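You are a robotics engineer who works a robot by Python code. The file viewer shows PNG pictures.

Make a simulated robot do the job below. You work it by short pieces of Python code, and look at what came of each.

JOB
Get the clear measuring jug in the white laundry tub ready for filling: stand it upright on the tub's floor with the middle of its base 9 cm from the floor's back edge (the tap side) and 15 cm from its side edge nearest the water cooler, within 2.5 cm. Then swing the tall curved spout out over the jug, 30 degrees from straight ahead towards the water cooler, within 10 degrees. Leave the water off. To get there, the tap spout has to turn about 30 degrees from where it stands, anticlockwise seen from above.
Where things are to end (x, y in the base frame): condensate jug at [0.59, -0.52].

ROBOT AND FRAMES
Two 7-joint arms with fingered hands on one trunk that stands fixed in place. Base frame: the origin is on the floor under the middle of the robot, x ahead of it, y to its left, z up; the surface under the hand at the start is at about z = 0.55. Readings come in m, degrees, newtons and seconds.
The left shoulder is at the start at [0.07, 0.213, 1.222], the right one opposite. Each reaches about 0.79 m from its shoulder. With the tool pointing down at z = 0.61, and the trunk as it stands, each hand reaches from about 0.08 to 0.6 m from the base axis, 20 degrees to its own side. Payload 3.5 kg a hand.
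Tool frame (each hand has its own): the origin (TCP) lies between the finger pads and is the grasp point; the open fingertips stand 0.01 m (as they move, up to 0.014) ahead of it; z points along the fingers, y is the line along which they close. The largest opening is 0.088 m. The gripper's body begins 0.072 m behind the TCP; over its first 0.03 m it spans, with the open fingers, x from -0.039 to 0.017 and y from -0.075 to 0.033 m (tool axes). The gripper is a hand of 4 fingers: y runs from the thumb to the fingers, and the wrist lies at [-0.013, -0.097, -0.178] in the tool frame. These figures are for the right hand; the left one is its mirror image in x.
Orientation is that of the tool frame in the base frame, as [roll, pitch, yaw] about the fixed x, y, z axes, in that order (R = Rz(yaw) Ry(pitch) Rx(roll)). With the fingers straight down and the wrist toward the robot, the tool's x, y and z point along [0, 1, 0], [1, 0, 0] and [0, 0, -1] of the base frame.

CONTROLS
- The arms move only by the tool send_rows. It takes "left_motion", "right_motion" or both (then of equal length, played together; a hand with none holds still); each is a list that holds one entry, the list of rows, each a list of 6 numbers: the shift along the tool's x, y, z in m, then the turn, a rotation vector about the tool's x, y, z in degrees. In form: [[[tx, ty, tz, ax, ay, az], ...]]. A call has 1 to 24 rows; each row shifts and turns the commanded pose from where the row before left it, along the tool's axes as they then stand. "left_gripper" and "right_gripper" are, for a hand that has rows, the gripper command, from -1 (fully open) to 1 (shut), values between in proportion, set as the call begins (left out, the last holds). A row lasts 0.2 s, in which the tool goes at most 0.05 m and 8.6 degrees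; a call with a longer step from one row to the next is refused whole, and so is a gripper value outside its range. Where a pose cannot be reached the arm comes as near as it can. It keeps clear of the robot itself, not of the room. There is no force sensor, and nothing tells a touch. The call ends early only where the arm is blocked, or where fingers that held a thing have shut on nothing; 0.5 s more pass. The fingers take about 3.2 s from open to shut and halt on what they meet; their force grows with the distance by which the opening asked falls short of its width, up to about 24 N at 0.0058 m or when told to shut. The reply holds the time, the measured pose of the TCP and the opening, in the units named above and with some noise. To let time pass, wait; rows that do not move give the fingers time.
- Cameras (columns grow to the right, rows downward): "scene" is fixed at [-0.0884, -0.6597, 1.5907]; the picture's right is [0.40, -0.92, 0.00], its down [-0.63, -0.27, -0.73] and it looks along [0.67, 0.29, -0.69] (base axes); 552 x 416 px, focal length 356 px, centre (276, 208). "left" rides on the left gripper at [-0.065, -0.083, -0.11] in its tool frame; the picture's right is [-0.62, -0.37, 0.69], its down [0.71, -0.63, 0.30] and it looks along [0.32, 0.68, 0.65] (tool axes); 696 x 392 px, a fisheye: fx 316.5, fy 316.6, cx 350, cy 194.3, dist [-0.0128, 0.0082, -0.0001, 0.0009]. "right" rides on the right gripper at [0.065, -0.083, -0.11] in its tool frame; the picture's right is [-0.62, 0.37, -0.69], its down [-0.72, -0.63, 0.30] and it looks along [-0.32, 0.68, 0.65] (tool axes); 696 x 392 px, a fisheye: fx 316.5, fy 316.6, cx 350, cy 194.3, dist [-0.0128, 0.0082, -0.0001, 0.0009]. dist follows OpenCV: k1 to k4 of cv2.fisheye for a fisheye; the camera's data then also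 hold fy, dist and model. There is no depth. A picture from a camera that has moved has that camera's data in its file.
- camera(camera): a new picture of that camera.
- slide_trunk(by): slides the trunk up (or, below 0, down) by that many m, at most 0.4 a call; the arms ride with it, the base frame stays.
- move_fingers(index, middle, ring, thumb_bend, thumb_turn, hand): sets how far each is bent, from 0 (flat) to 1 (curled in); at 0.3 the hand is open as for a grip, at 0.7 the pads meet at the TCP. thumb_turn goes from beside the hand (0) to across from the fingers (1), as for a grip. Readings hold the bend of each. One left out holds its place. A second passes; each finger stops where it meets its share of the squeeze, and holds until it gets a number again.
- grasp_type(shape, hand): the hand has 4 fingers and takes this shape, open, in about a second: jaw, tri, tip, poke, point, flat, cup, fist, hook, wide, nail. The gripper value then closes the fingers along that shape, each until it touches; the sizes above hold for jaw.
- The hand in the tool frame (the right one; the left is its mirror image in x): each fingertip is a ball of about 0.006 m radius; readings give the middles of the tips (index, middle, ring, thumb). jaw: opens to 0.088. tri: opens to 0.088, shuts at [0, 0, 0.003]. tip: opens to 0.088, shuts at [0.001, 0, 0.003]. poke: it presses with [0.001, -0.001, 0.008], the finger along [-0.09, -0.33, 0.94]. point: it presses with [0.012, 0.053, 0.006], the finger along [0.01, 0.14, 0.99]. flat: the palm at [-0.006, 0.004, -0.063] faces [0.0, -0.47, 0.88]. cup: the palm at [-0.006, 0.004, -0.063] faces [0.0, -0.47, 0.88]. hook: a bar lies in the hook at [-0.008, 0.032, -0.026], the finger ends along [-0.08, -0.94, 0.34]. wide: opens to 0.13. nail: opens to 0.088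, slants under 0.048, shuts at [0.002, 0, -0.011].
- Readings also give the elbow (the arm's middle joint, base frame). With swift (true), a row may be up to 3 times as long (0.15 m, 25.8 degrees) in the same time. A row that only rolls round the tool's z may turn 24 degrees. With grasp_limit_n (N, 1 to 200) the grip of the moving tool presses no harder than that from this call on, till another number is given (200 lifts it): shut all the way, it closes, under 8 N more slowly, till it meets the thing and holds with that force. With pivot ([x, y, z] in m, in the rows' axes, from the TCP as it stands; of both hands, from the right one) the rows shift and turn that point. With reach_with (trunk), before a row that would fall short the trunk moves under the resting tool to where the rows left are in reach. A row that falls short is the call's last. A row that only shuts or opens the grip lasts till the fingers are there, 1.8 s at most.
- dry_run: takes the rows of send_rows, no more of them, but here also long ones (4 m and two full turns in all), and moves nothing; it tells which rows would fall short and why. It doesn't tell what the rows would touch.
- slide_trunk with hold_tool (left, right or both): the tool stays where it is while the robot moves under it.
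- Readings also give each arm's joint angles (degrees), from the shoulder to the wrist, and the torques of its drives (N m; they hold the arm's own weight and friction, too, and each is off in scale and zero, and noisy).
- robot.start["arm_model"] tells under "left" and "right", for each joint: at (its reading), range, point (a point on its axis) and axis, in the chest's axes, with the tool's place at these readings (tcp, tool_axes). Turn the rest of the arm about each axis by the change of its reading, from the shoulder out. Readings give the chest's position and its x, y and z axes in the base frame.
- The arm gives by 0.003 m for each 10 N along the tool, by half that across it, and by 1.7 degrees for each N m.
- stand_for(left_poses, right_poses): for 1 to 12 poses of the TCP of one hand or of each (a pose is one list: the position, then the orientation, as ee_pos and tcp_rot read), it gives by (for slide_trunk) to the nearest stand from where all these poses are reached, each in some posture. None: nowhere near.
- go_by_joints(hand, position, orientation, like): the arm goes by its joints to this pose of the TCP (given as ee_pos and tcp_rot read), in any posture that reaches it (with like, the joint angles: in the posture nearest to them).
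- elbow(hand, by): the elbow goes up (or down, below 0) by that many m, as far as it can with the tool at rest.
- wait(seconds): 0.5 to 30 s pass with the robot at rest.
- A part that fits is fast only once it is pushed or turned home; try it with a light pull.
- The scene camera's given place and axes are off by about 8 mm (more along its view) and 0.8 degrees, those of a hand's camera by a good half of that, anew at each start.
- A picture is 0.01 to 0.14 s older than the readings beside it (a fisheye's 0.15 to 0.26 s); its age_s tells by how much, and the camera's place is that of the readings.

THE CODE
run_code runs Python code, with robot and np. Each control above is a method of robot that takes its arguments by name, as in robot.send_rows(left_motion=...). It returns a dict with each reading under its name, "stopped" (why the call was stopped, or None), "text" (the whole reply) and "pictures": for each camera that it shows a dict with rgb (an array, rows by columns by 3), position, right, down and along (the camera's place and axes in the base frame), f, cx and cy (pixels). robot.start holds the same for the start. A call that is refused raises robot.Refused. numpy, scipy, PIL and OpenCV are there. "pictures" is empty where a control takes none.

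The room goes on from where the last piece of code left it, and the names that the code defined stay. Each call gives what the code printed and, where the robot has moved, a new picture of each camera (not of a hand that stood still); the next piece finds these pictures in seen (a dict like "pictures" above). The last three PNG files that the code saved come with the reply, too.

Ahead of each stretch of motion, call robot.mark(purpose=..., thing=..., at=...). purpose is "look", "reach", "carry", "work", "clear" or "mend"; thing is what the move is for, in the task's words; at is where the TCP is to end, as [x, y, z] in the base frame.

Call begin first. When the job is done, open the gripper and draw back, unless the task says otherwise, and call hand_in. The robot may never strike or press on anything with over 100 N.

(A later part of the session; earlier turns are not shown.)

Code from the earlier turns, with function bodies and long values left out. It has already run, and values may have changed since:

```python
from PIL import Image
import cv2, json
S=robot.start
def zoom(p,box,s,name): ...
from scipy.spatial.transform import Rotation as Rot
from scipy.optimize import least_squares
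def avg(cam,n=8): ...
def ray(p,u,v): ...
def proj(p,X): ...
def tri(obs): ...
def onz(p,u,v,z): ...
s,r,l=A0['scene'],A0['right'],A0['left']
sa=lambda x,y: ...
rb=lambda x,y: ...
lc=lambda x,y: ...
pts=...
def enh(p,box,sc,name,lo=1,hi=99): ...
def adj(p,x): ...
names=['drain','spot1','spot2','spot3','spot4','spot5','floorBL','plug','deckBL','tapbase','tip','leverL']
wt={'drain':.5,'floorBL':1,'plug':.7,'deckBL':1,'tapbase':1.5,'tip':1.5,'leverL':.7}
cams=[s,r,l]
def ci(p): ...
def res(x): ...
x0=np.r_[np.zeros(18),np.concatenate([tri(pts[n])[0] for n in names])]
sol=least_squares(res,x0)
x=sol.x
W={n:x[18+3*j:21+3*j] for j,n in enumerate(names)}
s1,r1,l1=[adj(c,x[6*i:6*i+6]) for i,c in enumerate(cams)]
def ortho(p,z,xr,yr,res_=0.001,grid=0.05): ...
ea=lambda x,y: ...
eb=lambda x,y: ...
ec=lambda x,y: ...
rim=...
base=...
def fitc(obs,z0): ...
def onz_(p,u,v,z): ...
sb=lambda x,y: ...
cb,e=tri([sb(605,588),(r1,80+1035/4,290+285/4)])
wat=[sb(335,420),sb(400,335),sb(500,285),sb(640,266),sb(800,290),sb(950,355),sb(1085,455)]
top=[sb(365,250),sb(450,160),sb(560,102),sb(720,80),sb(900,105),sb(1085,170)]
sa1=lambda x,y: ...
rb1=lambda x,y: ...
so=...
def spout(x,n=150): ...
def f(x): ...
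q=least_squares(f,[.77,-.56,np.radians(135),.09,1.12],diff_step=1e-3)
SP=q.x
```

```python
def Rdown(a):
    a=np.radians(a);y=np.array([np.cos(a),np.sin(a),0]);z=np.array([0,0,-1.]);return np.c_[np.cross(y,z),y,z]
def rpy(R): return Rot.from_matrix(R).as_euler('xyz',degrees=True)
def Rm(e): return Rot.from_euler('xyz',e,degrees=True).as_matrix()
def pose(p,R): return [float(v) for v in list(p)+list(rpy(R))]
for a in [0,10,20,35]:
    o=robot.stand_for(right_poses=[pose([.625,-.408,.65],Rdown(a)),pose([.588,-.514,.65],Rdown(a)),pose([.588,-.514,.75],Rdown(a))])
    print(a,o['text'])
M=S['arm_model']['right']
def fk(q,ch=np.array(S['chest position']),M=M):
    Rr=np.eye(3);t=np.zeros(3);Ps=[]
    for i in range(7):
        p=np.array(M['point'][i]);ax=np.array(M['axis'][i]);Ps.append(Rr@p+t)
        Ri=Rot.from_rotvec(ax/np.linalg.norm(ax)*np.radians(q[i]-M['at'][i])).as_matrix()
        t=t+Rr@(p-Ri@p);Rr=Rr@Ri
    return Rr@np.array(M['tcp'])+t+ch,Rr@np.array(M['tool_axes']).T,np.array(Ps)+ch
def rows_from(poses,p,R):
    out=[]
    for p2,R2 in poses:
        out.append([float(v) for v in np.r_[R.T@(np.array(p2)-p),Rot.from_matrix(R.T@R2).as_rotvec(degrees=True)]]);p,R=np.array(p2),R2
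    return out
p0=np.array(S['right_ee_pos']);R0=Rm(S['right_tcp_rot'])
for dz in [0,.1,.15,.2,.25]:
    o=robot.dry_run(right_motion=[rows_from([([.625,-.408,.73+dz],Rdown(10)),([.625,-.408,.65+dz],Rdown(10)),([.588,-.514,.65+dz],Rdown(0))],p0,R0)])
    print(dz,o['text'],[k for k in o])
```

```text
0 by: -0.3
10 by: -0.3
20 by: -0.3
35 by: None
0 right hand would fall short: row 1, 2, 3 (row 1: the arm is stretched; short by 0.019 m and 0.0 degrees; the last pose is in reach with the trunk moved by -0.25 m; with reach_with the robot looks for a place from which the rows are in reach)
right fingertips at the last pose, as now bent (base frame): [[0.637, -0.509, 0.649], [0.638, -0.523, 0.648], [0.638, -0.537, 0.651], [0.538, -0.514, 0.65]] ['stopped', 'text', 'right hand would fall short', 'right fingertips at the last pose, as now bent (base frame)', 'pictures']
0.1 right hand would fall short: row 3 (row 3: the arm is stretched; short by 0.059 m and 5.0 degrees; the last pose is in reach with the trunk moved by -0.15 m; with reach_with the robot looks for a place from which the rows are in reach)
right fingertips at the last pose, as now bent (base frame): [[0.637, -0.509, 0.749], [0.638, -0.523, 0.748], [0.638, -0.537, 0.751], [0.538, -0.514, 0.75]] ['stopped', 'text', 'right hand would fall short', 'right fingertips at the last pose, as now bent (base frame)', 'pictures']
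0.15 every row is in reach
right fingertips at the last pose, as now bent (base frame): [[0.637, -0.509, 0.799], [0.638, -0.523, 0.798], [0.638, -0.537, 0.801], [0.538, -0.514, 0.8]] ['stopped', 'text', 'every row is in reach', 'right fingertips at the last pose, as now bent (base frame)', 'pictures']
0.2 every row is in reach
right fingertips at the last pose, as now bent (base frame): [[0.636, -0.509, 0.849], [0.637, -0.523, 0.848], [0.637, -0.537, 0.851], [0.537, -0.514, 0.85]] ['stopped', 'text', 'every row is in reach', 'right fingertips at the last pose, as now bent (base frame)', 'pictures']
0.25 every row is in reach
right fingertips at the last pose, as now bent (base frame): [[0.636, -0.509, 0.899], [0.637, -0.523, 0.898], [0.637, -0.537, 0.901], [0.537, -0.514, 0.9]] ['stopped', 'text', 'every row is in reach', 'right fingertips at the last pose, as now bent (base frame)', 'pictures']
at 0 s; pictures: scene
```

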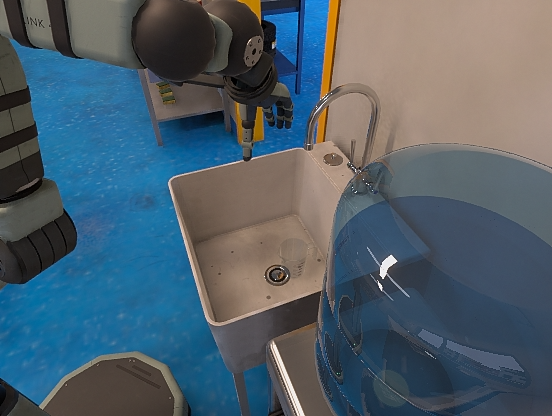

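```python
lo,hi=np.array(M['range']).T
ch0=np.array(S['chest position'])
def ik(p,R,q0,ch,w=2e-5,el=None):
    def f(q):
        a,b,Ps=fk(q,ch);o=np.r_[a-p,0.2*Rot.from_matrix(R.T@b).as_rotvec(),w*(q-q0)]
        if el is not None:o=np.r_[o,0.03*(Ps[3][2]-el)]
        return o
    z=least_squares(f,np.clip(q0,lo+1.1,hi-1.1),bounds=(lo+1,hi-1));return z.x,np.linalg.norm(z.fun[:6])
bv=np.array([1,-1,0])/2**.5;cv_=np.array([-1,-1,0])/2**.5
C0=np.array([.563,-.355,0])
def seg(a,b,n=40): return np.linspace(a,b,n)
cor=[C0+i*.235*bv+j*.275*cv_+[0,0,.865] for i,j in [(1,1),(1,-1),(-1,-1),(-1,1)]]
corf=[C0+i*.212*bv+j*.252*cv_+[0,0,.56] for i,j in [(1,1),(1,-1),(-1,-1),(-1,1)]]
print(np.round(cor,3))
TUB=np.vstack([seg(cor[i]*t+corf[i]*(1-t),cor[(i+1)%4]*t+corf[(i+1)%4]*(1-t)) for i in range(4) for t in np.linspace(0,1,16)])
c1=np.array([.175,-.515,.975])
COOL=np.vstack([seg(c1,c1+.33*d)-[0,0,h] for d in (bv,cv_) for h in np.linspace(0,.3,10)]+[[[.19+.14*np.cos(t),-.747+.14*np.sin(t),z] for t in np.linspace(0,6.28,40)] for z in np.linspace(1,1.38,15)])
def dseg(P,a,b):
    t=np.clip((P-a)@(b-a)/((b-a)@(b-a)),0,1);return np.min(np.linalg.norm(P-a-np.outer(t,b-a),axis=1))
def clear(q,ch,sp=None):
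    a,R,Ps=fk(q,ch);T=lambda v:a+R@np.array(v)
    caps={'up':(Ps[1],Ps[3],.06),'fore':(Ps[3],Ps[4],.052),'wr':(Ps[4],Ps[5],.05),'hand':(Ps[5],T([-.01,-.02,-.08]),.045),'fing':(T([-.01,.0,-.08]),T([-.01,.06,-.03]),.025),'cam':(T([.03,-.08,-.13]),T([.065,-.083,-.11]),.025)}
    out={}
    for n,P in [('tub',TUB),('cool',COOL),('spout',spout(SP if sp is None else sp,40))]:
        d={k:dseg(P,c[0],c[1])-c[2]-(.013 if n=='spout' else 0) for k,c in caps.items()};k=min(d,key=d.get);out[n]=(k,round(float(d[k]),3))
    return out
q0=np.array(S['right_joint angles'])
for dz in [.2,.25,.3]:
    ch=ch0-[0,0,dz];q=q0.copy();print('trunk',dz)
    way=[(p0-[0,0,dz],0),(np.array([.625,-.408,.73]),7),(np.array([.625,-.408,.65]),7),(np.array([.588,-.514,.65]),-10)]
    for (a,aa),(b,ab) in zip(way[:-1],way[1:]):
        for i,t in enumerate(np.linspace(0,1,13)):
            q,e=ik(a+(b-a)*t,Rdown(aa+(ab-aa)*t),q,ch)
            if i==12 or (a is way[0][0] and i%3==0): print((a+(b-a)*t).round(3),q.round(0),round(e,4),fk(q,ch)[2][3].round(3),clear(q,ch))
```

```text
[[ 0.535 -0.716  0.865]
 [ 0.924 -0.327  0.865]
 [ 0.591  0.006  0.865]
 [ 0.202 -0.383  0.865]]
trunk 0.2
[ 0.335 -0.452  1.085] [168.  -2. -80. 104. -71. -37. -16.] 0.0 [ 0.138 -0.233  1.311] {'tub': ('up', 0.206), 'cool': ('wr', 0.097), 'spout': ('fing', 0.212)}
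[ 0.407 -0.441  0.996] [154.   0. -71. 109. -65. -20. -20.] 0.0 [ 0.207 -0.242  1.285] {'tub': ('hand', 0.182), 'cool': ('fore', 0.112), 'spout': ('fing', 0.141)}
[ 0.48  -0.43   0.908] [140.   4. -59. 103. -59.  -7. -18.] 0.0 [ 0.27  -0.26   1.238] {'tub': ('hand', 0.142), 'cool': ('fore', 0.139), 'spout': ('fing', 0.122)}
[ 0.552 -0.419  0.819] [124.   8. -48.  88. -51.   1. -11.] 0.0 [ 0.32  -0.278  1.17 ] {'tub': ('fing', 0.125), 'cool': ('fore', 0.181), 'spout': ('hand', 0.127)}
[ 0.625 -0.408  0.73 ] [105.  14. -37.  61. -43.  -1.  -1.] 0.0 [ 0.348 -0.301  1.076] {'tub': ('fing', 0.076), 'cool': ('up', 0.209), 'spout': ('fore', 0.119)}
[ 0.625 -0.408  0.65 ] [ 92.  17. -31.  50. -39.   1.  -0.] 0.0 [ 0.349 -0.314  1.01 ] {'tub': ('fing', 0.07), 'cool': ('up', 0.191), 'spout': ('fore', 0.167)}
[ 0.588 -0.514  0.65 ] [ 92.  26. -31.  49. -34.   1.   6.] 0.0 [ 0.328 -0.358  1.008] {'tub': ('fing', 0.012), 'cool': ('fore', 0.151), 'spout': ('fing', 0.19)}
trunk 0.25
[ 0.335 -0.452  1.035] [168.  -2. -80. 104. -71. -37. -16.] 0.0 [ 0.138 -0.233  1.261] {'tub': ('up', 0.18), 'cool': ('wr', 0.097), 'spout': ('fing', 0.212)}
[ 0.407 -0.441  0.959] [155.   0. -71. 107. -65. -22. -18.] 0.0 [ 0.202 -0.241  1.238] {'tub': ('hand', 0.147), 'cool': ('fore', 0.112), 'spout': ('fing', 0.152)}
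[ 0.48  -0.43   0.883] [142.   3. -60. 101. -60. -10. -16.] 0.0 [ 0.26  -0.255  1.197] {'tub': ('hand', 0.127), 'cool': ('fore', 0.138), 'spout': ('fing', 0.141)}
[ 0.552 -0.419  0.806] [128.   7. -50.  88. -53.  -4.  -9.] 0.0 [ 0.309 -0.272  1.139] {'tub': ('fing', 0.124), 'cool': ('fore', 0.174), 'spout': ('hand', 0.135)}
[ 0.625 -0.408  0.73 ] [112.  12. -40.  64. -46.  -5.  -1.] 0.0 [ 0.342 -0.295  1.06 ] {'tub': ('fing', 0.076), 'cool': ('up', 0.204), 'spout': ('wr', 0.122)}
[ 0.625 -0.408  0.65 ] [101.  15. -35.  58. -42.   0.  -1.] 0.0 [ 0.351 -0.305  1.003] {'tub': ('fing', 0.07), 'cool': ('up', 0.195), 'spout': ('fore', 0.168)}
[ 0.588 -0.514  0.65 ] [101.  24. -37.  57. -37.  -0.   5.] 0.0 [ 0.332 -0.35   1.001] {'tub': ('fing', 0.012), 'cool': ('fore', 0.15), 'spout': ('fing', 0.19)}
trunk 0.3
[ 0.335 -0.452  0.985] [168.  -2. -80. 104. -71. -37. -16.] 0.0 [ 0.138 -0.233  1.211] {'tub': ('fing', 0.145), 'cool': ('wr', 0.097), 'spout': ('fing', 0.216)}
[ 0.407 -0.441  0.921] [156.  -0. -72. 105. -66. -24. -17.] 0.0 [ 0.196 -0.24   1.19 ] {'tub': ('hand', 0.114), 'cool': ('fore', 0.111), 'spout': ('fing', 0.169)}
[ 0.48  -0.43   0.858] [145.   3. -61.  99. -60. -14. -13.] 0.0 [ 0.25  -0.252  1.156] {'tub': ('hand', 0.114), 'cool': ('fore', 0.137), 'spout': ('fing', 0.16)}
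[ 0.552 -0.419  0.794] [132.   6. -52.  86. -55.  -8.  -7.] 0.0 [ 0.297 -0.268  1.107] {'tub': ('fing', 0.123), 'cool': ('fore', 0.167), 'spout': ('wr', 0.143)}
[ 0.625 -0.408  0.73 ] [118.  11. -42.  65. -48.  -9.   1.] 0.0 [ 0.332 -0.291  1.039] {'tub': ('fing', 0.076), 'cool': ('up', 0.201), 'spout': ('wr', 0.124)}
[ 0.625 -0.408  0.65 ] [108.  13. -38.  62. -44.  -2.  -1.] 0.0 [ 0.347 -0.298  0.99 ] {'tub': ('up', 0.05), 'cool': ('up', 0.198), 'spout': ('fore', 0.172)}
[ 0.588 -0.514  0.65 ] [109.  22. -41.  62. -40.  -3.   5.] 0.0 [ 0.329 -0.342  0.989] {'tub': ('fing', 0.012), 'cool': ('fore', 0.148), 'spout': ('fing', 0.19)}
at 0 s; pictures: none, as the robot has not moved
```

```python
last=dict(S)
def upd(o,show=True):
    global last
    last={**last,**o}
    if show: print({k:o.get(k) for k in ['stopped','time','right_ee_pos','right_tcp_rot','right_opening','right_bend','right_fingertips','right_joint angles','right_joint torques','right_elbow','chest position']})
    return o
def cur(): return np.array(last['right_ee_pos']),Rm(last['right_tcp_rot'])
robot.mark(purpose='reach',thing='clear measuring jug',at=[.625,-.408,.655])
o=upd(robot.grasp_type(shape='wide',hand='right'))
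o=upd(robot.slide_trunk(by=-0.21));print(o['text'])
```

```text
{'stopped': None, 'time': 0.9, 'right_ee_pos': [0.3339, -0.4532, 1.2848], 'right_tcp_rot': [-179.9, -0.1, 90.0], 'right_opening': 0.1285, 'right_bend': [0.14, 0.16, 0.13, 0.0, 1.0], 'right_fingertips': [[0.0052, 0.0692, -0.0112], [-0.0092, 0.0707, -0.0099], [-0.0228, 0.0703, -0.0125], [0.0003, -0.0695, -0.0115]], 'right_joint angles': [168.1, -1.9, -80.8, 104.4, -70.9, -37.7, -15.5], 'right_joint torques': [4.27, -5.44, -1.66, -5.49, -0.25, 0.52, -0.04], 'right_elbow': [0.136, -0.23, 1.5093], 'chest position': [0.0029, -0.0021, 1.2228]}
{'stopped': None, 'time': 4.1, 'right_ee_pos': [0.3342, -0.4519, 1.0759], 'right_tcp_rot': [-179.9, -0.1, 90.0], 'right_opening': 0.1298, 'right_bend': [0.13, 0.15, 0.12, 0.0, 1.0], 'right_fingertips': [[0.0053, 0.0712, -0.0129], [-0.0088, 0.0708, -0.0109], [-0.0237, 0.0708, -0.0151], [-0.0003, -0.0711, -0.0127]], 'right_joint angles': [168.0, -1.9, -80.8, 104.2, -71.1, -37.7, -15.4], 'right_joint torques': [3.82, -4.58, -1.76, -5.14, -0.16, 0.57, -0.07], 'right_elbow': [0.1345, -0.2323, 1.3027], 'chest position': [0.0022, -0.001, 1.0127]}
time: 4.1
left_ee_pos: [0.5357, -0.0219, 1.0771]
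left_tcp_rot: [-179.8, -0.2, 90.2]
left_opening: 0.0876
left_shape: jaw
left_bend: [0.3, 0.3, 0.3, 0.3, 0.97]
left_fingertips: [[-0.0052, 0.0488, 0.0016], [0.0086, 0.0502, 0.0033], [0.023, 0.0493, 0.0004], [0.0005, -0.0495, 0.0012]]
left_joint angles: [158.7, -11.0, 39.4, 74.9, 39.5, -43.3, 1.7]
left_joint torques: [9.62, 5.95, 0.05, -5.14, 0.01, 0.39, 0.2]
left_elbow: [0.1947, 0.1389, 1.2701]
right_ee_pos: [0.3342, -0.4519, 1.0759]
right_tcp_rot: [-179.9, -0.1, 90.0]
right_opening: 0.1298
right_shape: wide
right_bend: [0.13, 0.15, 0.12, 0.0, 1.0]
right_fingertips: [[0.0053, 0.0712, -0.0129], [-0.0088, 0.0708, -0.0109], [-0.0237, 0.0708, -0.0151], [-0.0003, -0.0711, -0.0127]]
right_joint angles: [168.0, -1.9, -80.8, 104.2, -71.1, -37.7, -15.4]
right_joint torques: [3.82, -4.58, -1.76, -5.14, -0.16, 0.57, -0.07]
right_elbow: [0.1345, -0.2323, 1.3027]
trunk travel left (down, up): [-0.575, 0.265]
chest position: [0.0022, -0.001, 1.0127]
chest axes: [[1.0, 0.0, -0.002], [0.0, 1.0, 0.0013], [0.002, -0.0013, 1.0]]
at 4 s; pictures: scene, right, left
```

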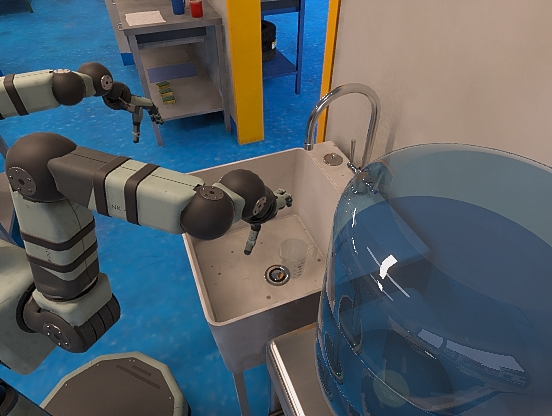

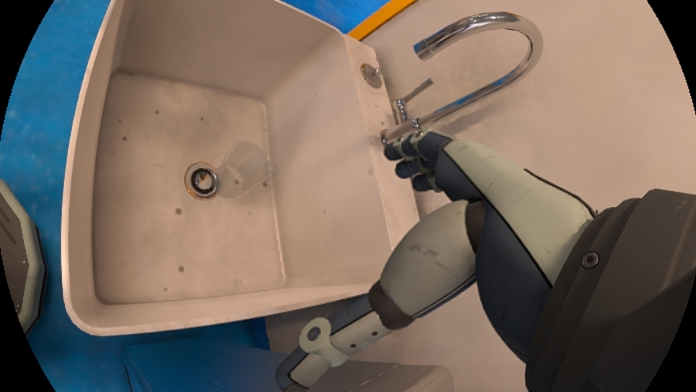

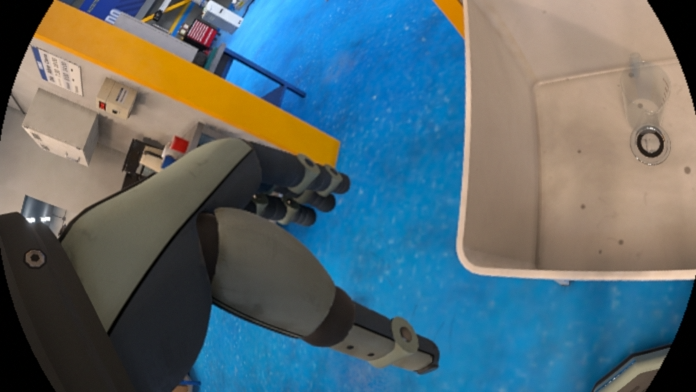

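```python
A1={c:avg(c) for c in ['right','left']}
from scipy.interpolate import CubicSpline, PchipInterpolator
from scipy.spatial.transform import Slerp
def path(way,step=.035,rstep=7.,ease=(True,True),start=None):
    p,R=cur() if start is None else start
    Ps=np.array([p]+[w[0] for w in way],float);Rs=Rot.from_matrix([R]+[w[1] for w in way])
    d=np.maximum(np.linalg.norm(np.diff(Ps,axis=0),axis=1)/step,np.degrees((Rs[:-1].inv()*Rs[1:]).magnitude())/rstep)
    u=np.r_[0,np.cumsum(d)];cs=PchipInterpolator(u,Ps);sl=Slerp(u,Rs)
    n=int(np.ceil(u[-1]+.55*sum(ease)));w=np.ones(n)
    if ease[0]: w[0]=.5
    if ease[1]: w[-1]=.4
    t=np.minimum(np.cumsum(w)/w.sum()*u[-1],u[-1])
    return [(cs(a),sl(a).as_matrix()) for a in t]
def go(poses,show=True,**kw):
    rows=rows_from(poses,*cur())
    return upd(robot.send_rows(right_motion=[rows],**kw),show)
def dry(poses): print(robot.dry_run(right_motion=[rows_from(poses,*cur())])['text'])
pp=path([([.52,-.422,.86],Rdown(5))],step=.04);dry(pp)
robot.mark(purpose='reach',thing='clear measuring jug',at=[.625,-.408,.655])
o=go(pp)
```

```text
every row is in reach
right fingertips at the last pose, as now bent (base frame): [[0.59, -0.41, 0.873], [0.591, -0.424, 0.871], [0.592, -0.438, 0.875], [0.449, -0.428, 0.873]]
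{'stopped': None, 'time': 6.3, 'right_ee_pos': [0.5195, -0.4243, 0.8582], 'right_tcp_rot': [179.7, 0.0, 94.8], 'right_opening': 0.1298, 'right_bend': [0.13, 0.15, 0.12, 0.0, 1.0], 'right_fingertips': [[0.0053, 0.0712, -0.0129], [-0.0088, 0.0708, -0.0109], [-0.0237, 0.0708, -0.0151], [-0.0003, -0.0711, -0.0127]], 'right_joint angles': [133.5, 5.9, -53.6, 96.4, -55.4, -2.9, -14.7], 'right_joint torques': [10.92, -3.44, -3.23, -4.7, -0.3, 0.46, -0.06], 'right_elbow': [0.2909, -0.2668, 1.1992], 'chest position': [0.0035, -0.0022, 1.0133]}
at 6 s; pictures: scene, right
```

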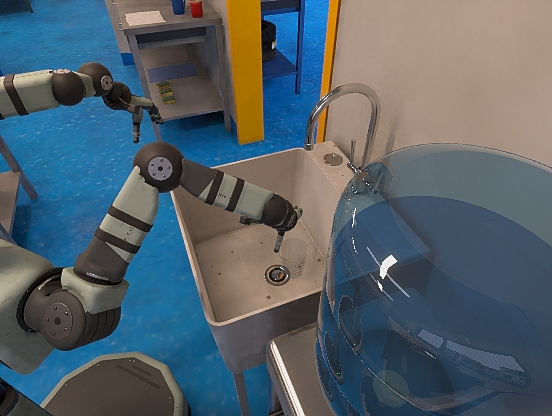

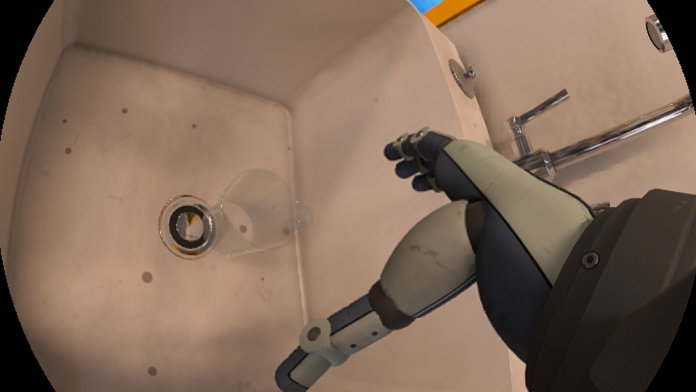

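```python
A2={'right':avg('right',10)}
views=[('scene',s),('right',r),('left',l),('right',A1['right']),('left',A1['left']),('right',A2['right'])]
def adjc(p,x):
    q=dict(p);B=np.c_[p['right'],p['down'],p['along']];B2=B@Rot.from_rotvec(x[3:6]).as_matrix()
    q['position']=p['position']+B@x[:3];q['right'],q['down'],q['along']=B2.T;return q
CAL={}
for i,(n,p) in enumerate(views[:3]):
    B=np.c_[p['right'],p['down'],p['along']];CAL[n]=np.r_[B.T@x[6*i:6*i+3],B.T@x[6*i+3:6*i+6]]
def blob(p,u,v,rad):
    g=p['flt'].mean(2);H,Wd=g.shape
    if not(10<u<Wd-10 and 10<v<H-10): return None
    d=cv2.GaussianBlur(g,(0,0),rad*1.8+1)-cv2.GaussianBlur(g,(0,0),max(rad*.7,.7))
    iu,iv=int(round(u)),int(round(v));k=5;w=d[iv-k:iv+k+1,iu-k:iu+k+1];j,i=np.unravel_index(w.argmax(),w.shape)
    if min(i,j)==0 or max(i,j)==2*k or w.max()<3: return None
    pk=lambda a,b,c:.5*(a-c)/(a-2*b+c)
    return iu-k+i+pk(*w[j,i-1:i+2]),iv-k+j+pk(*w[j-1:j+2,i])
SPT={n:W[n] for n in ['spot1','spot2','spot3','spot4','spot5']}
SPT.update(s6=np.array([.645,-.430,.562]),s7=np.array([.404,-.462,.562]),s8=np.array([.524,-.147,.562]),s9=np.array([.351,-.462,.562]))
OBS=[]
for n,X in SPT.items():
    for vi,(c,p) in enumerate(views):
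        if c=='scene' and n in('s6','s7','s9'): continue
        u,v=proj(adjc(p,CAL[c]),X)[0];b=blob(p,u,v,.005*p['f']/np.linalg.norm(X-p['position']))
        if b: OBS.append((n,vi,b[0],b[1],.25));print(n,vi,np.round(b,1),np.round(np.array(b)-[u,v],1))
enh(A2['right'],(190,150,330,275),8,'a.png',4,99.5)
enh(A1['right'],(340,0,560,170),5,'b.png',0,100)
enh(A2['right'],(430,0,696,230),4,'c.png',0,100)
```

```text
spot1 0 [268.1 297. ] [0.3 0.2]
spot1 1 [159.2 231.7] [0.2 0.1]
spot1 2 [669.8 202.6] [0.2 0.4]
spot1 3 [178.1 211. ] [ 1.  -0.3]
spot2 0 [261.  242.4] [ 0.1 -0. ]
spot2 1 [177.6 154. ] [0.1 0.4]
spot2 2 [586.4 185.2] [0.  0.2]
spot2 3 [201.4 118.8] [0.5 0.5]
spot2 4 [578.9 151. ] [1.2 0.7]
spot2 5 [193.7 125.9] [2.2 2. ]
spot3 0 [231.8 251.6] [-0. -0.]
spot3 1 [140.6 150.2] [0.1 0.2]
spot3 2 [587.8 229.3] [-0.   0.3]
spot3 3 [156.7 111.7] [1.  0.2]
spot3 4 [582.5 206.3] [0.9 0.7]
spot3 5 [124.2 110.5] [3.2 2. ]
spot4 0 [219.1 273.3] [-0.  0.]
spot4 1 [115.4 174.1] [0.2 0. ]
spot4 2 [615.8 257.1] [0.1 0.5]
spot4 3 [124.3 138.3] [ 1.1 -0.1]
spot4 4 [620.5 241.8] [0.9 0.9]
spot4 5 [ 67.8 150.4] [4.3 1.7]
spot5 0 [318.6 259.8] [ 0.2 -0. ]
spot5 1 [230.5 207. ] [-0.2  0.1]
spot5 2 [631.4 121.9] [-0.1  0.2]
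spot5 3 [264.6 184.1] [-0.1 -0. ]
spot5 4 [630.9  74.5] [0.8 1.2]
spot5 5 [286.1 231.4] [ 0.8 -1. ]
s6 1 [206.2 206. ] [-0.3 -0.2]
s6 2 [636.5 149. ] [-0.1  0.5]
s6 3 [236.  181.8] [-0.1 -0.2]
s6 4 [639.7 105.6] [0.7 1.6]
s6 5 [242.7 228.4] [ 1.6 -0.7]
s7 1 [161.5 277. ] [ 0.1 -0.2]
s7 3 [180.8 268.8] [ 0.8 -0.9]
s8 0 [211.7 266. ] [-0.1  0.1]
s8 1 [110.9 159.2] [-0.  -0.3]
s8 2 [600.  264.2] [-0.5  0.8]
s8 3 [119.2 120.4] [ 0.8 -0.3]
s8 4 [599.8 251.4] [0.2 1.3]
s8 5 [ 64.1 120.9] [3.7 1.5]
s9 1 [149.2 292.6] [-0.1 -0. ]
s9 3 [164.9 288.9] [ 0.7 -1. ]
at 6 s; pictures: a.png, b.png, c.png
```

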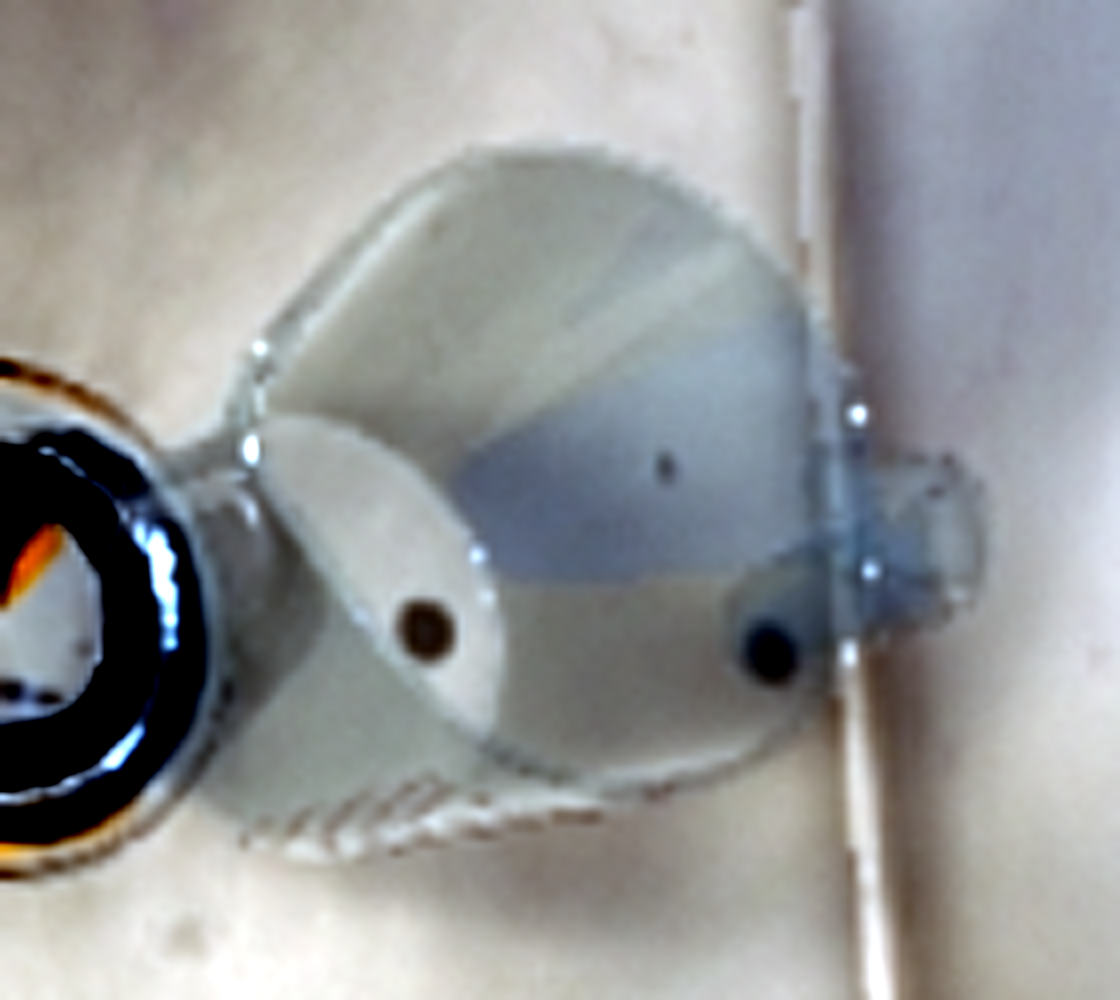

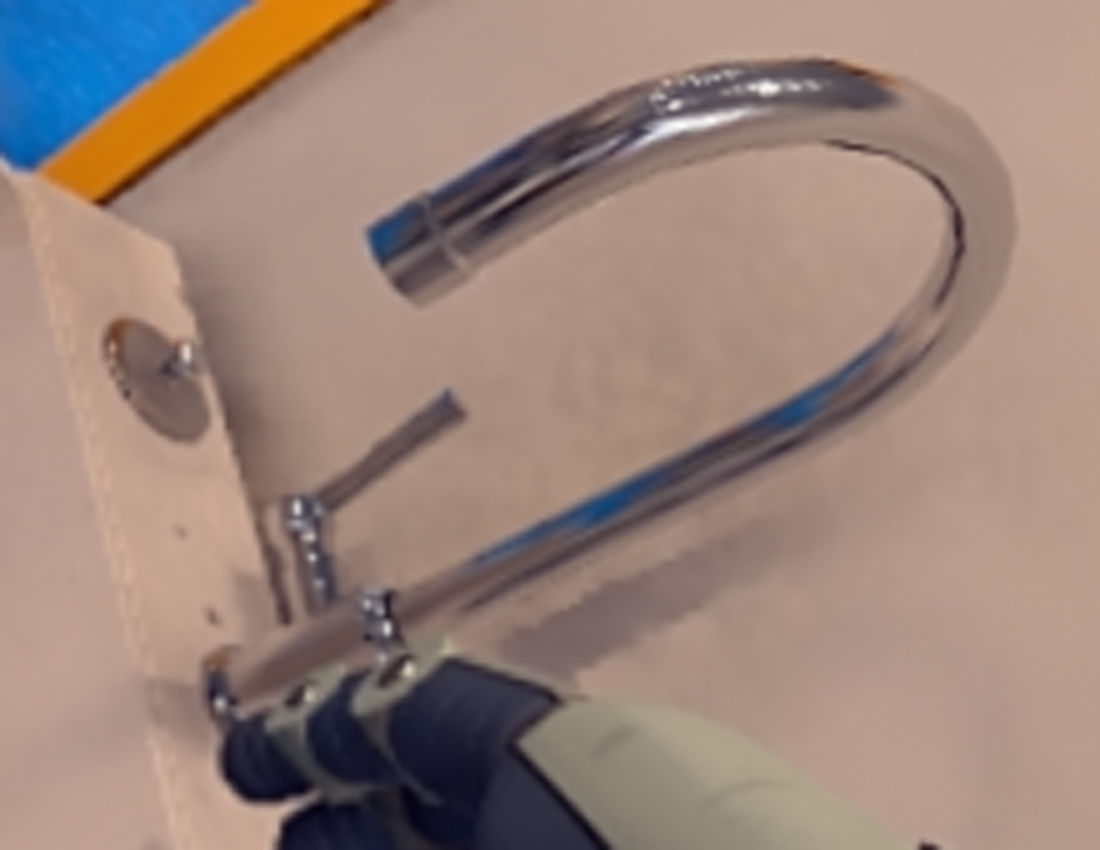

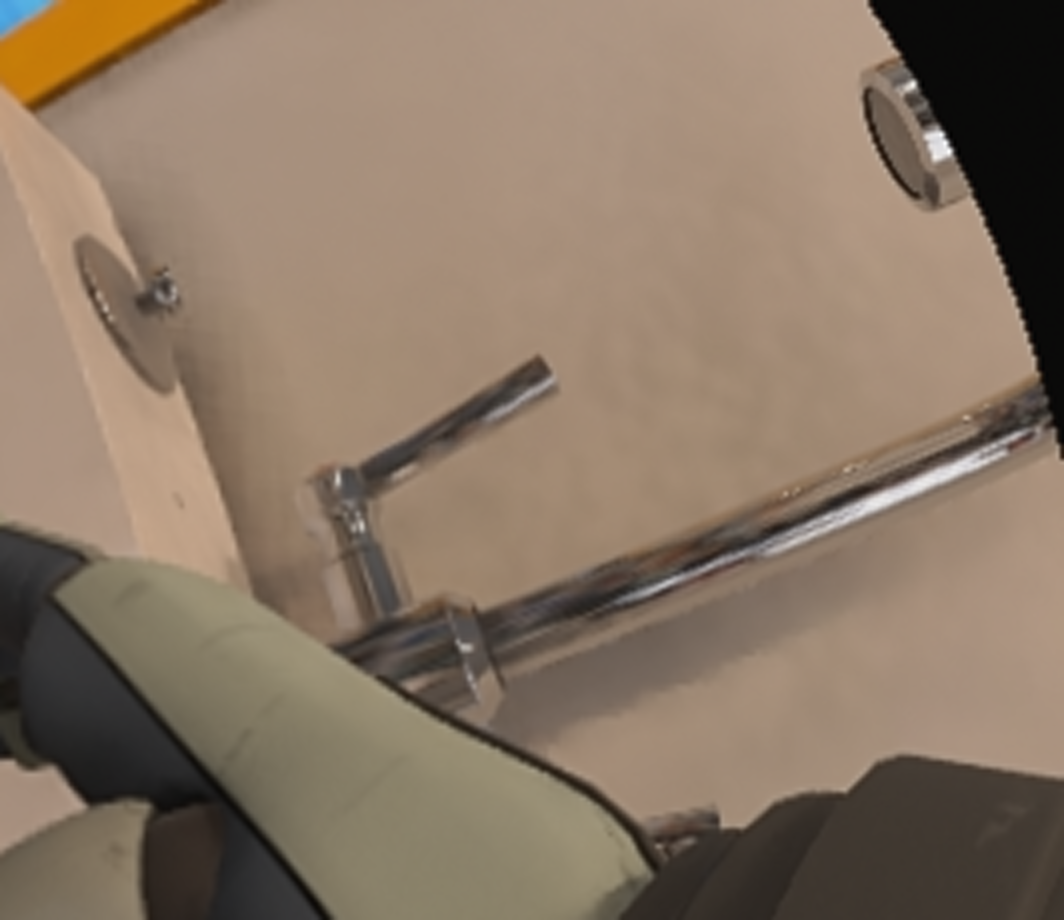

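```python
for n,vi,u,v in [('spot1',5,147,277),('s7',5,152,371)]:
    b=blob(views[vi][1],u,v,4);print(b);OBS.append((n,vi,*b,.25))
for n in ['deckBL','leverL','plug','tip']:
    for p,u,v in pts[n]: OBS.append((n,ci(p),u,v,{'tip':2}.get(n,.8)))
b3=lambda x,y:(3,340+x/5-.5,y/5-.5);c5=lambda x,y:(5,430+x/4-.5,y/4-.5);a5=lambda x,y:(5,190+x/8-.5,150+y/8-.5)
OBS+=[('leverL',*b3(457,403),.6),('leverL',*c5(548,371),.6),('deckBL',*b3(172,245),1),('deckBL',*c5(97,178),1),('tip',*b3(395,266),1),('tip',*c5(898,142),1),('plug',*b3(160,380),1),('plug',*c5(128,313),1)]
PT={**SPT,**{n:W[n] for n in ['deckBL','leverL','plug','tip']}}
def bundle():
    global CAL,PT,V
    nm=list(PT);cn=['scene','right','left'];nv=len(views)
    def mk(x): return [adjc(p,x[6*cn.index(c):6*cn.index(c)+6]+x[18+6*i:24+6*i]) for i,(c,p) in enumerate(views)]
    off=18+6*nv
    def res(x):
        vs=mk(x);o=[]
        for n,vi,u,v,sg in OBS:
            j=nm.index(n);o+=list((proj(vs[vi],x[off+3*j:off+3*j+3])[0]-[u,v])/sg)
        for i,(a,b) in enumerate([(.006,.55),(.003,.3),(.003,.3)]):
            o+=list(x[6*i:6*i+3]/a)+list(x[6*i+3:6*i+6]/np.radians(b))
        for i in range(nv): o+=list(x[18+6*i:21+6*i]/.0006)+list(x[21+6*i:24+6*i]/np.radians(.06))
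        return o
    z=least_squares(res,np.r_[np.concatenate([CAL[c] for c in cn]),np.zeros(6*nv),np.concatenate([PT[n] for n in nm])],x_scale=.001)
    print(z.cost,len(z.fun));CAL={c:z.x[6*i:6*i+6] for i,c in enumerate(cn)};PT={n:z.x[off+3*j:off+3*j+3] for j,n in enumerate(nm)};V=mk(z.x)
    for c in cn: print(c,CAL[c][:3].round(4),np.degrees(CAL[c][3:]).round(2))
    for n in nm: print(n,PT[n].round(4))
bundle()
ix=lambda ob:[([i for i,c in enumerate([s1,r1,l1]) if c is p][0],u,v) for p,u,v in ob]
rimI=ix(rim)+[a5(*q) for q in [(470,152),(560,143),(660,172),(760,245),(830,335),(865,440),(800,735),(720,780),(620,797),(520,765),(420,680),(330,570),(270,330),(370,222)]]
baseI=ix(base)+[a5(*q) for q in [(310,415),(390,445),(455,510),(500,600),(500,700),(250,835),(200,790)]]
vv=lambda ob:[(V[i],u,v) for i,u,v in ob]
print(fitc(vv(rimI),.68),fitc(vv(baseI),.56))
print('handle',tri(vv(ix([ea(660,235),eb(795,385),ec(310,125)])+[a5(985,535)])))
soI=ix(so)+[b3(*q) for q in [(400,263),(450,235),(550,177),(650,130),(750,103),(850,107),(930,140),(980,210),(960,300),(880,378),(750,457),(600,527),(420,605)]]
def f(x):
    C=spout(x,600);return [np.min(np.linalg.norm(proj(p,C)-[u,v],axis=1)) for p,u,v in vv(soI+[c5(520,632),c5(750,540),c5(1000,432)])]
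q=least_squares(f,SP,diff_step=1e-3,loss='soft_l1');SP=q.x;print(SP,np.degrees(SP[2]),np.round(q.fun,1))
```

```text
(np.float64(146.6409898596754), np.float64(277.07967744709214))
(np.float64(151.96001743137225), np.float64(370.92637596852256))
21.244843948197154 178
scene [-0.0002  0.0024  0.0015] [-0.75  0.25 -0.23]
right [ 0.0007  0.0019 -0.0064] [-0.14  0.43  0.04]
left [ 0.0001 -0.0028  0.0064] [-0.07 -0.39 -0.21]
spot1 [ 0.4951 -0.385   0.5517]
spot2 [ 0.6995 -0.2631  0.5515]
spot3 [ 0.6169 -0.1827  0.5511]
spot4 [ 0.5128 -0.1883  0.5513]
spot5 [ 0.7098 -0.4901  0.5511]
s6 [ 0.6528 -0.4342  0.5509]
s7 [ 0.4084 -0.4669  0.5522]
s8 [ 0.53   -0.1472  0.5512]
s9 [ 0.3534 -0.4659  0.5566]
deckBL [ 1.0096 -0.4062  0.8606]
leverL [ 0.8323 -0.514   0.9965]
plug [ 0.8954 -0.4483  0.865 ]
tip [ 0.6459 -0.4344  1.0655]
(array([ 0.6314, -0.4165,  0.6679,  0.049 ]), np.float64(0.0012)) (array([ 0.6334, -0.4174,  0.555 ,  0.04  ]), np.float64(0.0008))
handle (array([ 0.6867, -0.4723,  0.6571]), [0.0008, 0.003, 0.0015, 0.0014])
[ 0.78238547 -0.56867967  2.35142201  0.09462891  1.11374018] 134.7265570325247 [0.  0.3 0.8 1.4 1.1 0.2 0.8 0.5 0.4 0.6 0.1 0.5 0.5 1.7 1.  0.3 0.6 0.2
 0.7 0.1 0.5 0.7 0.2 0.7 1.  0.9 0.1 0.5 0.7 0.5 1.1 0.  0.9 0.2 2.  0.4
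 0.4 0.7]
at 6 s; pictures: none, as the robot has not moved
```

```python
def prof(p,tp,R,xp=0):
    ys=np.arange(-.1,.1,.0004);zs=np.arange(-.1,.03,.0004);Y,Z=np.meshgrid(ys,zs)
    X=np.c_[np.full(Y.size,xp),Y.ravel(),Z.ravel()]@R.T+tp;uv=proj(p,X).reshape(*Y.shape,2).astype(np.float32)
    im=cv2.remap(p['rgb'],uv[...,0],uv[...,1],cv2.INTER_CUBIC)
    for i in range(0,500,25):
        for j in range(0,325,25): cv2.circle(im,(i,j),2 if (i%125==0 and j%125==0) else 1,(255,0,0),-1)
    return im
Image.fromarray(np.vstack([np.hstack([prof(r,p0,R0),prof(V[1],p0,R0)]),np.hstack([prof(A2['right'],*cur()),prof(V[5],*cur())])])).save('a.png')
Image.fromarray(ortho(V[3],.551,(.4,.8),(-.75,-.3),.0005)).save('b.png')
```

```text
at 6 s; pictures: a.png, b.png
```

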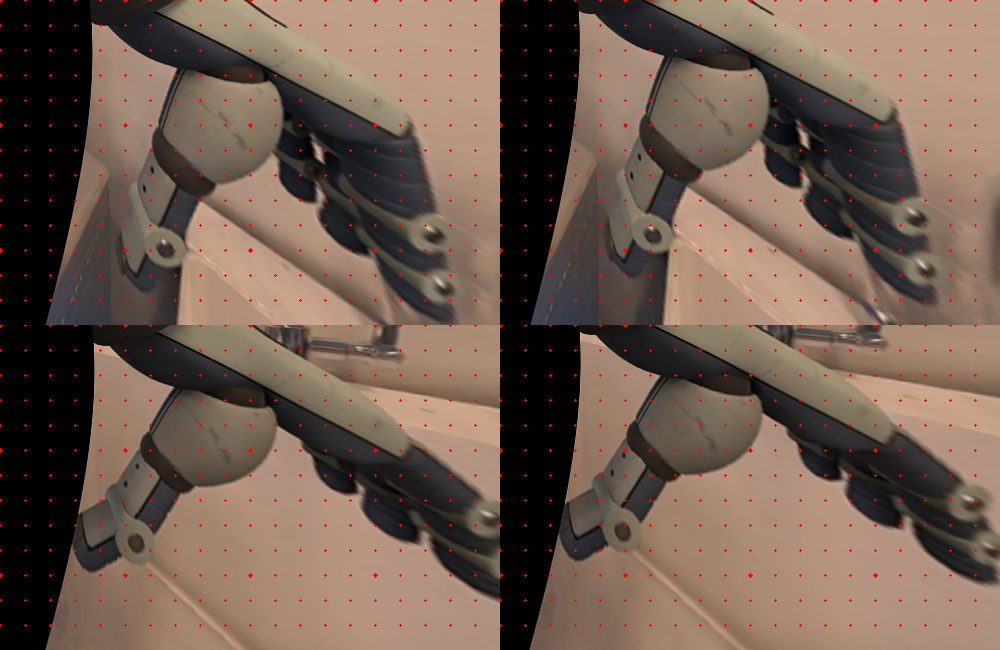

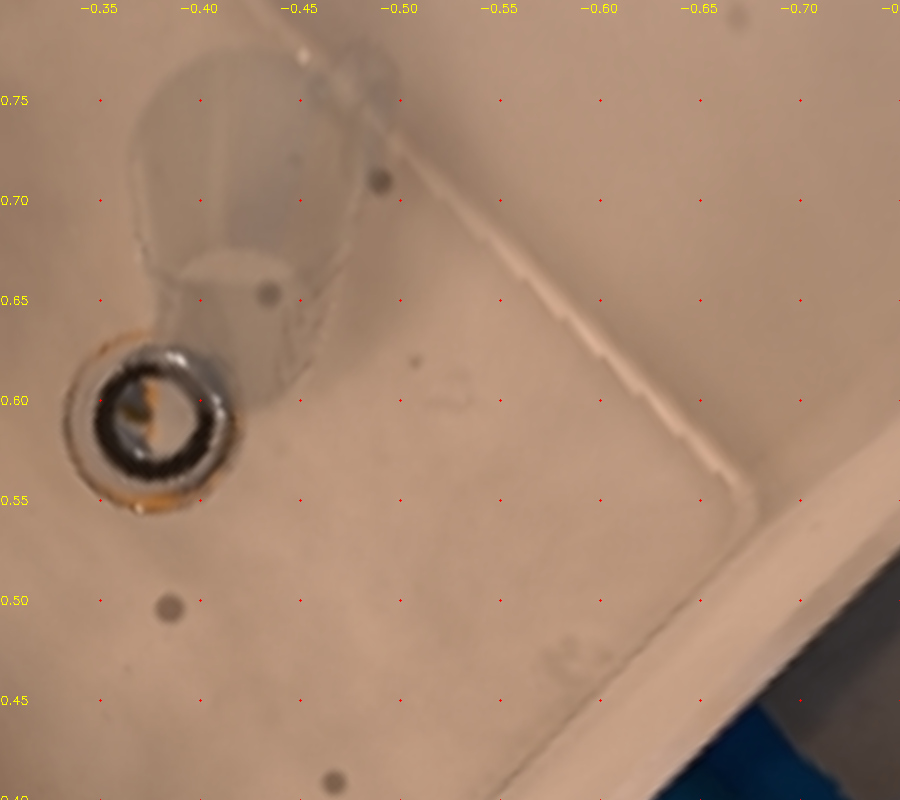

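```python
J=np.array([.6320,-.4168,.551]);ZR=.6675
for q_ in [(270,330),(240,400),(165,470),(300,530),(330,590),(420,680)]:
    X=onz_(*vv([a5(*q_)])[0],ZR)-J;print(q_,np.degrees(np.arctan2(X[1],X[0])).round(0)%360,np.hypot(*X[:2]).round(4))
def Rt(a,t): return Rdown(a)@Rot.from_euler('x',-t,degrees=True).as_matrix()
def grasp(Jc,a,z=.647):
    B=Rdown(a);p=np.array([Jc[0],Jc[1],z])-.0458*B[:,1]+.005*B[:,0];return p,Rt(a,4.6)
print(grasp(J,0))
C0=np.array([.568,-.357,0])
cor=[C0+i*.236*bv+j*.273*cv_+[0,0,.865] for i,j in [(1,1),(1,-1),(-1,-1),(-1,1)]]
corf=[C0+i*.214*bv+j*.252*cv_+[0,0,.55] for i,j in [(1,1),(1,-1),(-1,-1),(-1,1)]]
print(np.round(corf,3))
TUB=np.vstack([seg(cor[i]*t+corf[i]*(1-t),cor[(i+1)%4]*t+corf[(i+1)%4]*(1-t)) for i in range(4) for t in np.linspace(0,1,16)])
G=np.array([.588,-.517,.551])
ch=np.array(last['chest position']);q=np.array(last['right_joint angles'])
for p_,R_ in [grasp(J,0,.71),grasp(J,0),grasp(J,0,.68),grasp(G,-24,.68),grasp(G,-24),grasp(G,-24,.72)]:
    q,e=ik(p_,R_,q,ch);print(p_.round(3),q.round(0),round(e,4),fk(q,ch)[2][3].round(3),clear(q,ch))
```

```text
(270, 330) 123.0 0.0548
(240, 400) 134.0 0.0581
(165, 470) 144.0 0.0698
(300, 530) 153.0 0.0519
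(330, 590) 163.0 0.0511
(420, 680) 183.0 0.0477
(array([ 0.5862, -0.4118,  0.647 ]), array([[ 0.        ,  0.99677888,  0.08019892],
       [ 1.        ,  0.        ,  0.        ],
       [ 0.        ,  0.08019892, -0.99677888]]))
[[ 0.541 -0.687  0.55 ]
 [ 0.898 -0.33   0.55 ]
 [ 0.595 -0.027  0.55 ]
 [ 0.238 -0.384  0.55 ]]
[ 0.586 -0.412  0.71 ] [110.  11. -38.  81. -40.  14.  -5.] 0.0 [ 0.349 -0.285  1.089] {'tub': ('fing', 0.103), 'cool': ('fore', 0.2), 'spout': ('fore', 0.172)}
[ 0.586 -0.412  0.647] [100.  13. -34.  73. -37.  18.  -4.] 0.0 [ 0.355 -0.295  1.039] {'tub': ('fore', 0.088), 'cool': ('fore', 0.203), 'spout': ('fore', 0.202)}
[ 0.586 -0.412  0.68 ] [105.  12. -36.  78. -39.  16.  -4.] 0.0 [ 0.353 -0.289  1.066] {'tub': ('fore', 0.094), 'cool': ('fore', 0.202), 'spout': ('fore', 0.186)}
[ 0.548 -0.494  0.68 ] [108.  15. -36.  83. -24.  18.  11.] 0.0 [ 0.344 -0.308  1.077] {'tub': ('wr', 0.059), 'cool': ('fore', 0.169), 'spout': ('fore', 0.207)}
[ 0.548 -0.494  0.647] [102.  17. -33.  79. -22.  20.  12.] 0.0 [ 0.348 -0.313  1.05 ] {'tub': ('fore', 0.055), 'cool': ('fore', 0.171), 'spout': ('fore', 0.218)}
[ 0.548 -0.494  0.72 ] [114.  14. -39.  87. -26.  15.  10.] 0.0 [ 0.338 -0.301  1.108] {'tub': ('wr', 0.064), 'cool': ('fore', 0.167), 'spout': ('fing', 0.185)}
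at 6 s; pictures: none, as the robot has not moved
```

```python
pg,Rg=grasp(J,5)
ph=pg-Rg[:,2]*.05
pp=path([(ph+[-.008,0,.04],Rt(5,4)),(ph,Rg)],step=.028);dry(pp)
robot.mark(purpose='reach',thing='clear measuring jug',at=[float(v) for v in pg])
o=go(pp,right_gripper=0.35)
```

```text
every row is in reach
right fingertips at the last pose, as now bent (base frame): [[0.65, -0.402, 0.717], [0.652, -0.416, 0.715], [0.653, -0.43, 0.719], [0.51, -0.42, 0.706]]
{'stopped': None, 'time': 8.4, 'right_ee_pos': [0.5831, -0.4159, 0.6977], 'right_tcp_rot': [176.0, 0.0, 95.2], 'right_opening': 0.045, 'right_bend': [0.52, 0.52, 0.51, 0.47, 1.0], 'right_fingertips': [[0.0046, 0.0251, 0.0029], [-0.009, 0.0264, 0.0033], [-0.0231, 0.0281, -0.0003], [0.0005, -0.03, 0.0034]], 'right_joint angles': [108.4, 14.0, -37.4, 77.8, -44.1, 12.5, -11.3], 'right_joint torques': [14.09, -2.4, -2.71, -3.6, -0.28, 0.59, -0.09], 'right_elbow': [0.3456, -0.3014, 1.0801], 'chest position': [0.0039, -0.0024, 1.0133]}
at 8 s; pictures: scene, right
```

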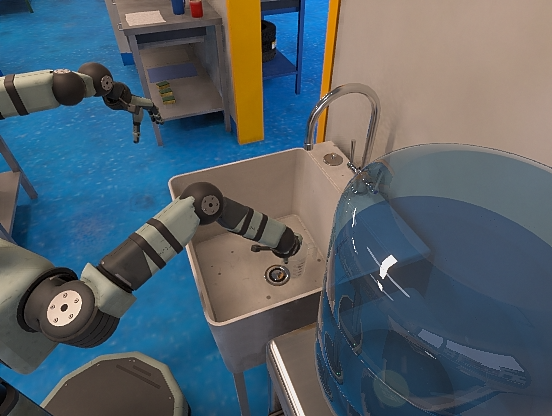

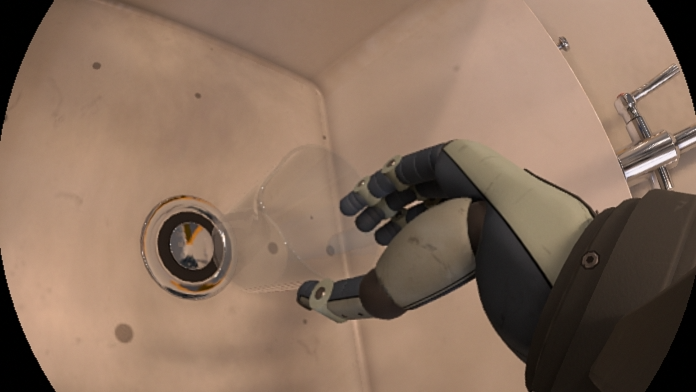

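```python
A3=avg('right',10);views.append(('right',A3));vi=len(views)-1
for n in ['spot1','spot2','spot3','spot5','s6']:
    X=PT[n];u,v=proj(adjc(A3,CAL['right']),X)[0];b=blob(A3,u,v,.005*316/np.linalg.norm(X-A3['position']))
    if b: OBS.append((n,vi,*b,.4));print(n,np.round(np.array(b)-[u,v],1))
bundle()
print(fitc(vv(rimI),.68),fitc(vv(baseI),.56))
def circ(c,r_,n=36): t=np.linspace(0,2*np.pi,n,endpoint=False);return np.array(c)+r_*np.c_[np.cos(t),np.sin(t),0*t]
def over(p,box,sc,name,Xs,lo=8,hi=99.5):
    a=enh(p,box,sc,None,lo,hi)
    for u,v in proj(p,Xs): cv2.circle(a,(int((u+.5-box[0])*sc),int((v+.5-box[1])*sc)),2,(255,0,0),-1)
    Image.fromarray(a).save(name)
over(V[-1],(190,125,410,330),5,'a.png',np.vstack([circ([*J[:2],ZR],.049),circ([*J[:2],.554],.04)]),30)
```

```text
spot1 [ 0.4 -0.8]
spot2 [0.6 0.7]
spot3 [1.2 0.6]
spot5 [-0.1  0.5]
s6 [0.1 0. ]
23.34054192994139 194
scene [-0.0004  0.0024  0.0005] [-0.74  0.3  -0.24]
right [ 0.0009  0.0019 -0.0061] [-0.12  0.46  0.03]
left [-0.0003 -0.003   0.0066] [-0.02 -0.41 -0.2 ]
spot1 [ 0.4961 -0.3854  0.5502]
spot2 [ 0.701  -0.2634  0.5501]
spot3 [ 0.6182 -0.1828  0.5497]
spot4 [ 0.5138 -0.1883  0.5499]
spot5 [ 0.711  -0.4908  0.55  ]
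s6 [ 0.654  -0.4347  0.5498]
s7 [ 0.4091 -0.4675  0.5513]
s8 [ 0.531  -0.1471  0.5498]
s9 [ 0.3542 -0.4666  0.5545]
deckBL [ 1.0109 -0.4066  0.8604]
leverL [ 0.8333 -0.5144  0.9965]
plug [ 0.8966 -0.4488  0.8648]
tip [ 0.6466 -0.4348  1.0655]
(array([ 0.6325, -0.417 ,  0.667 ,  0.0491]), np.float64(0.0012)) (array([ 0.6346, -0.4179,  0.5537,  0.0401]), np.float64(0.0008))
at 8 s; pictures: a.png
```

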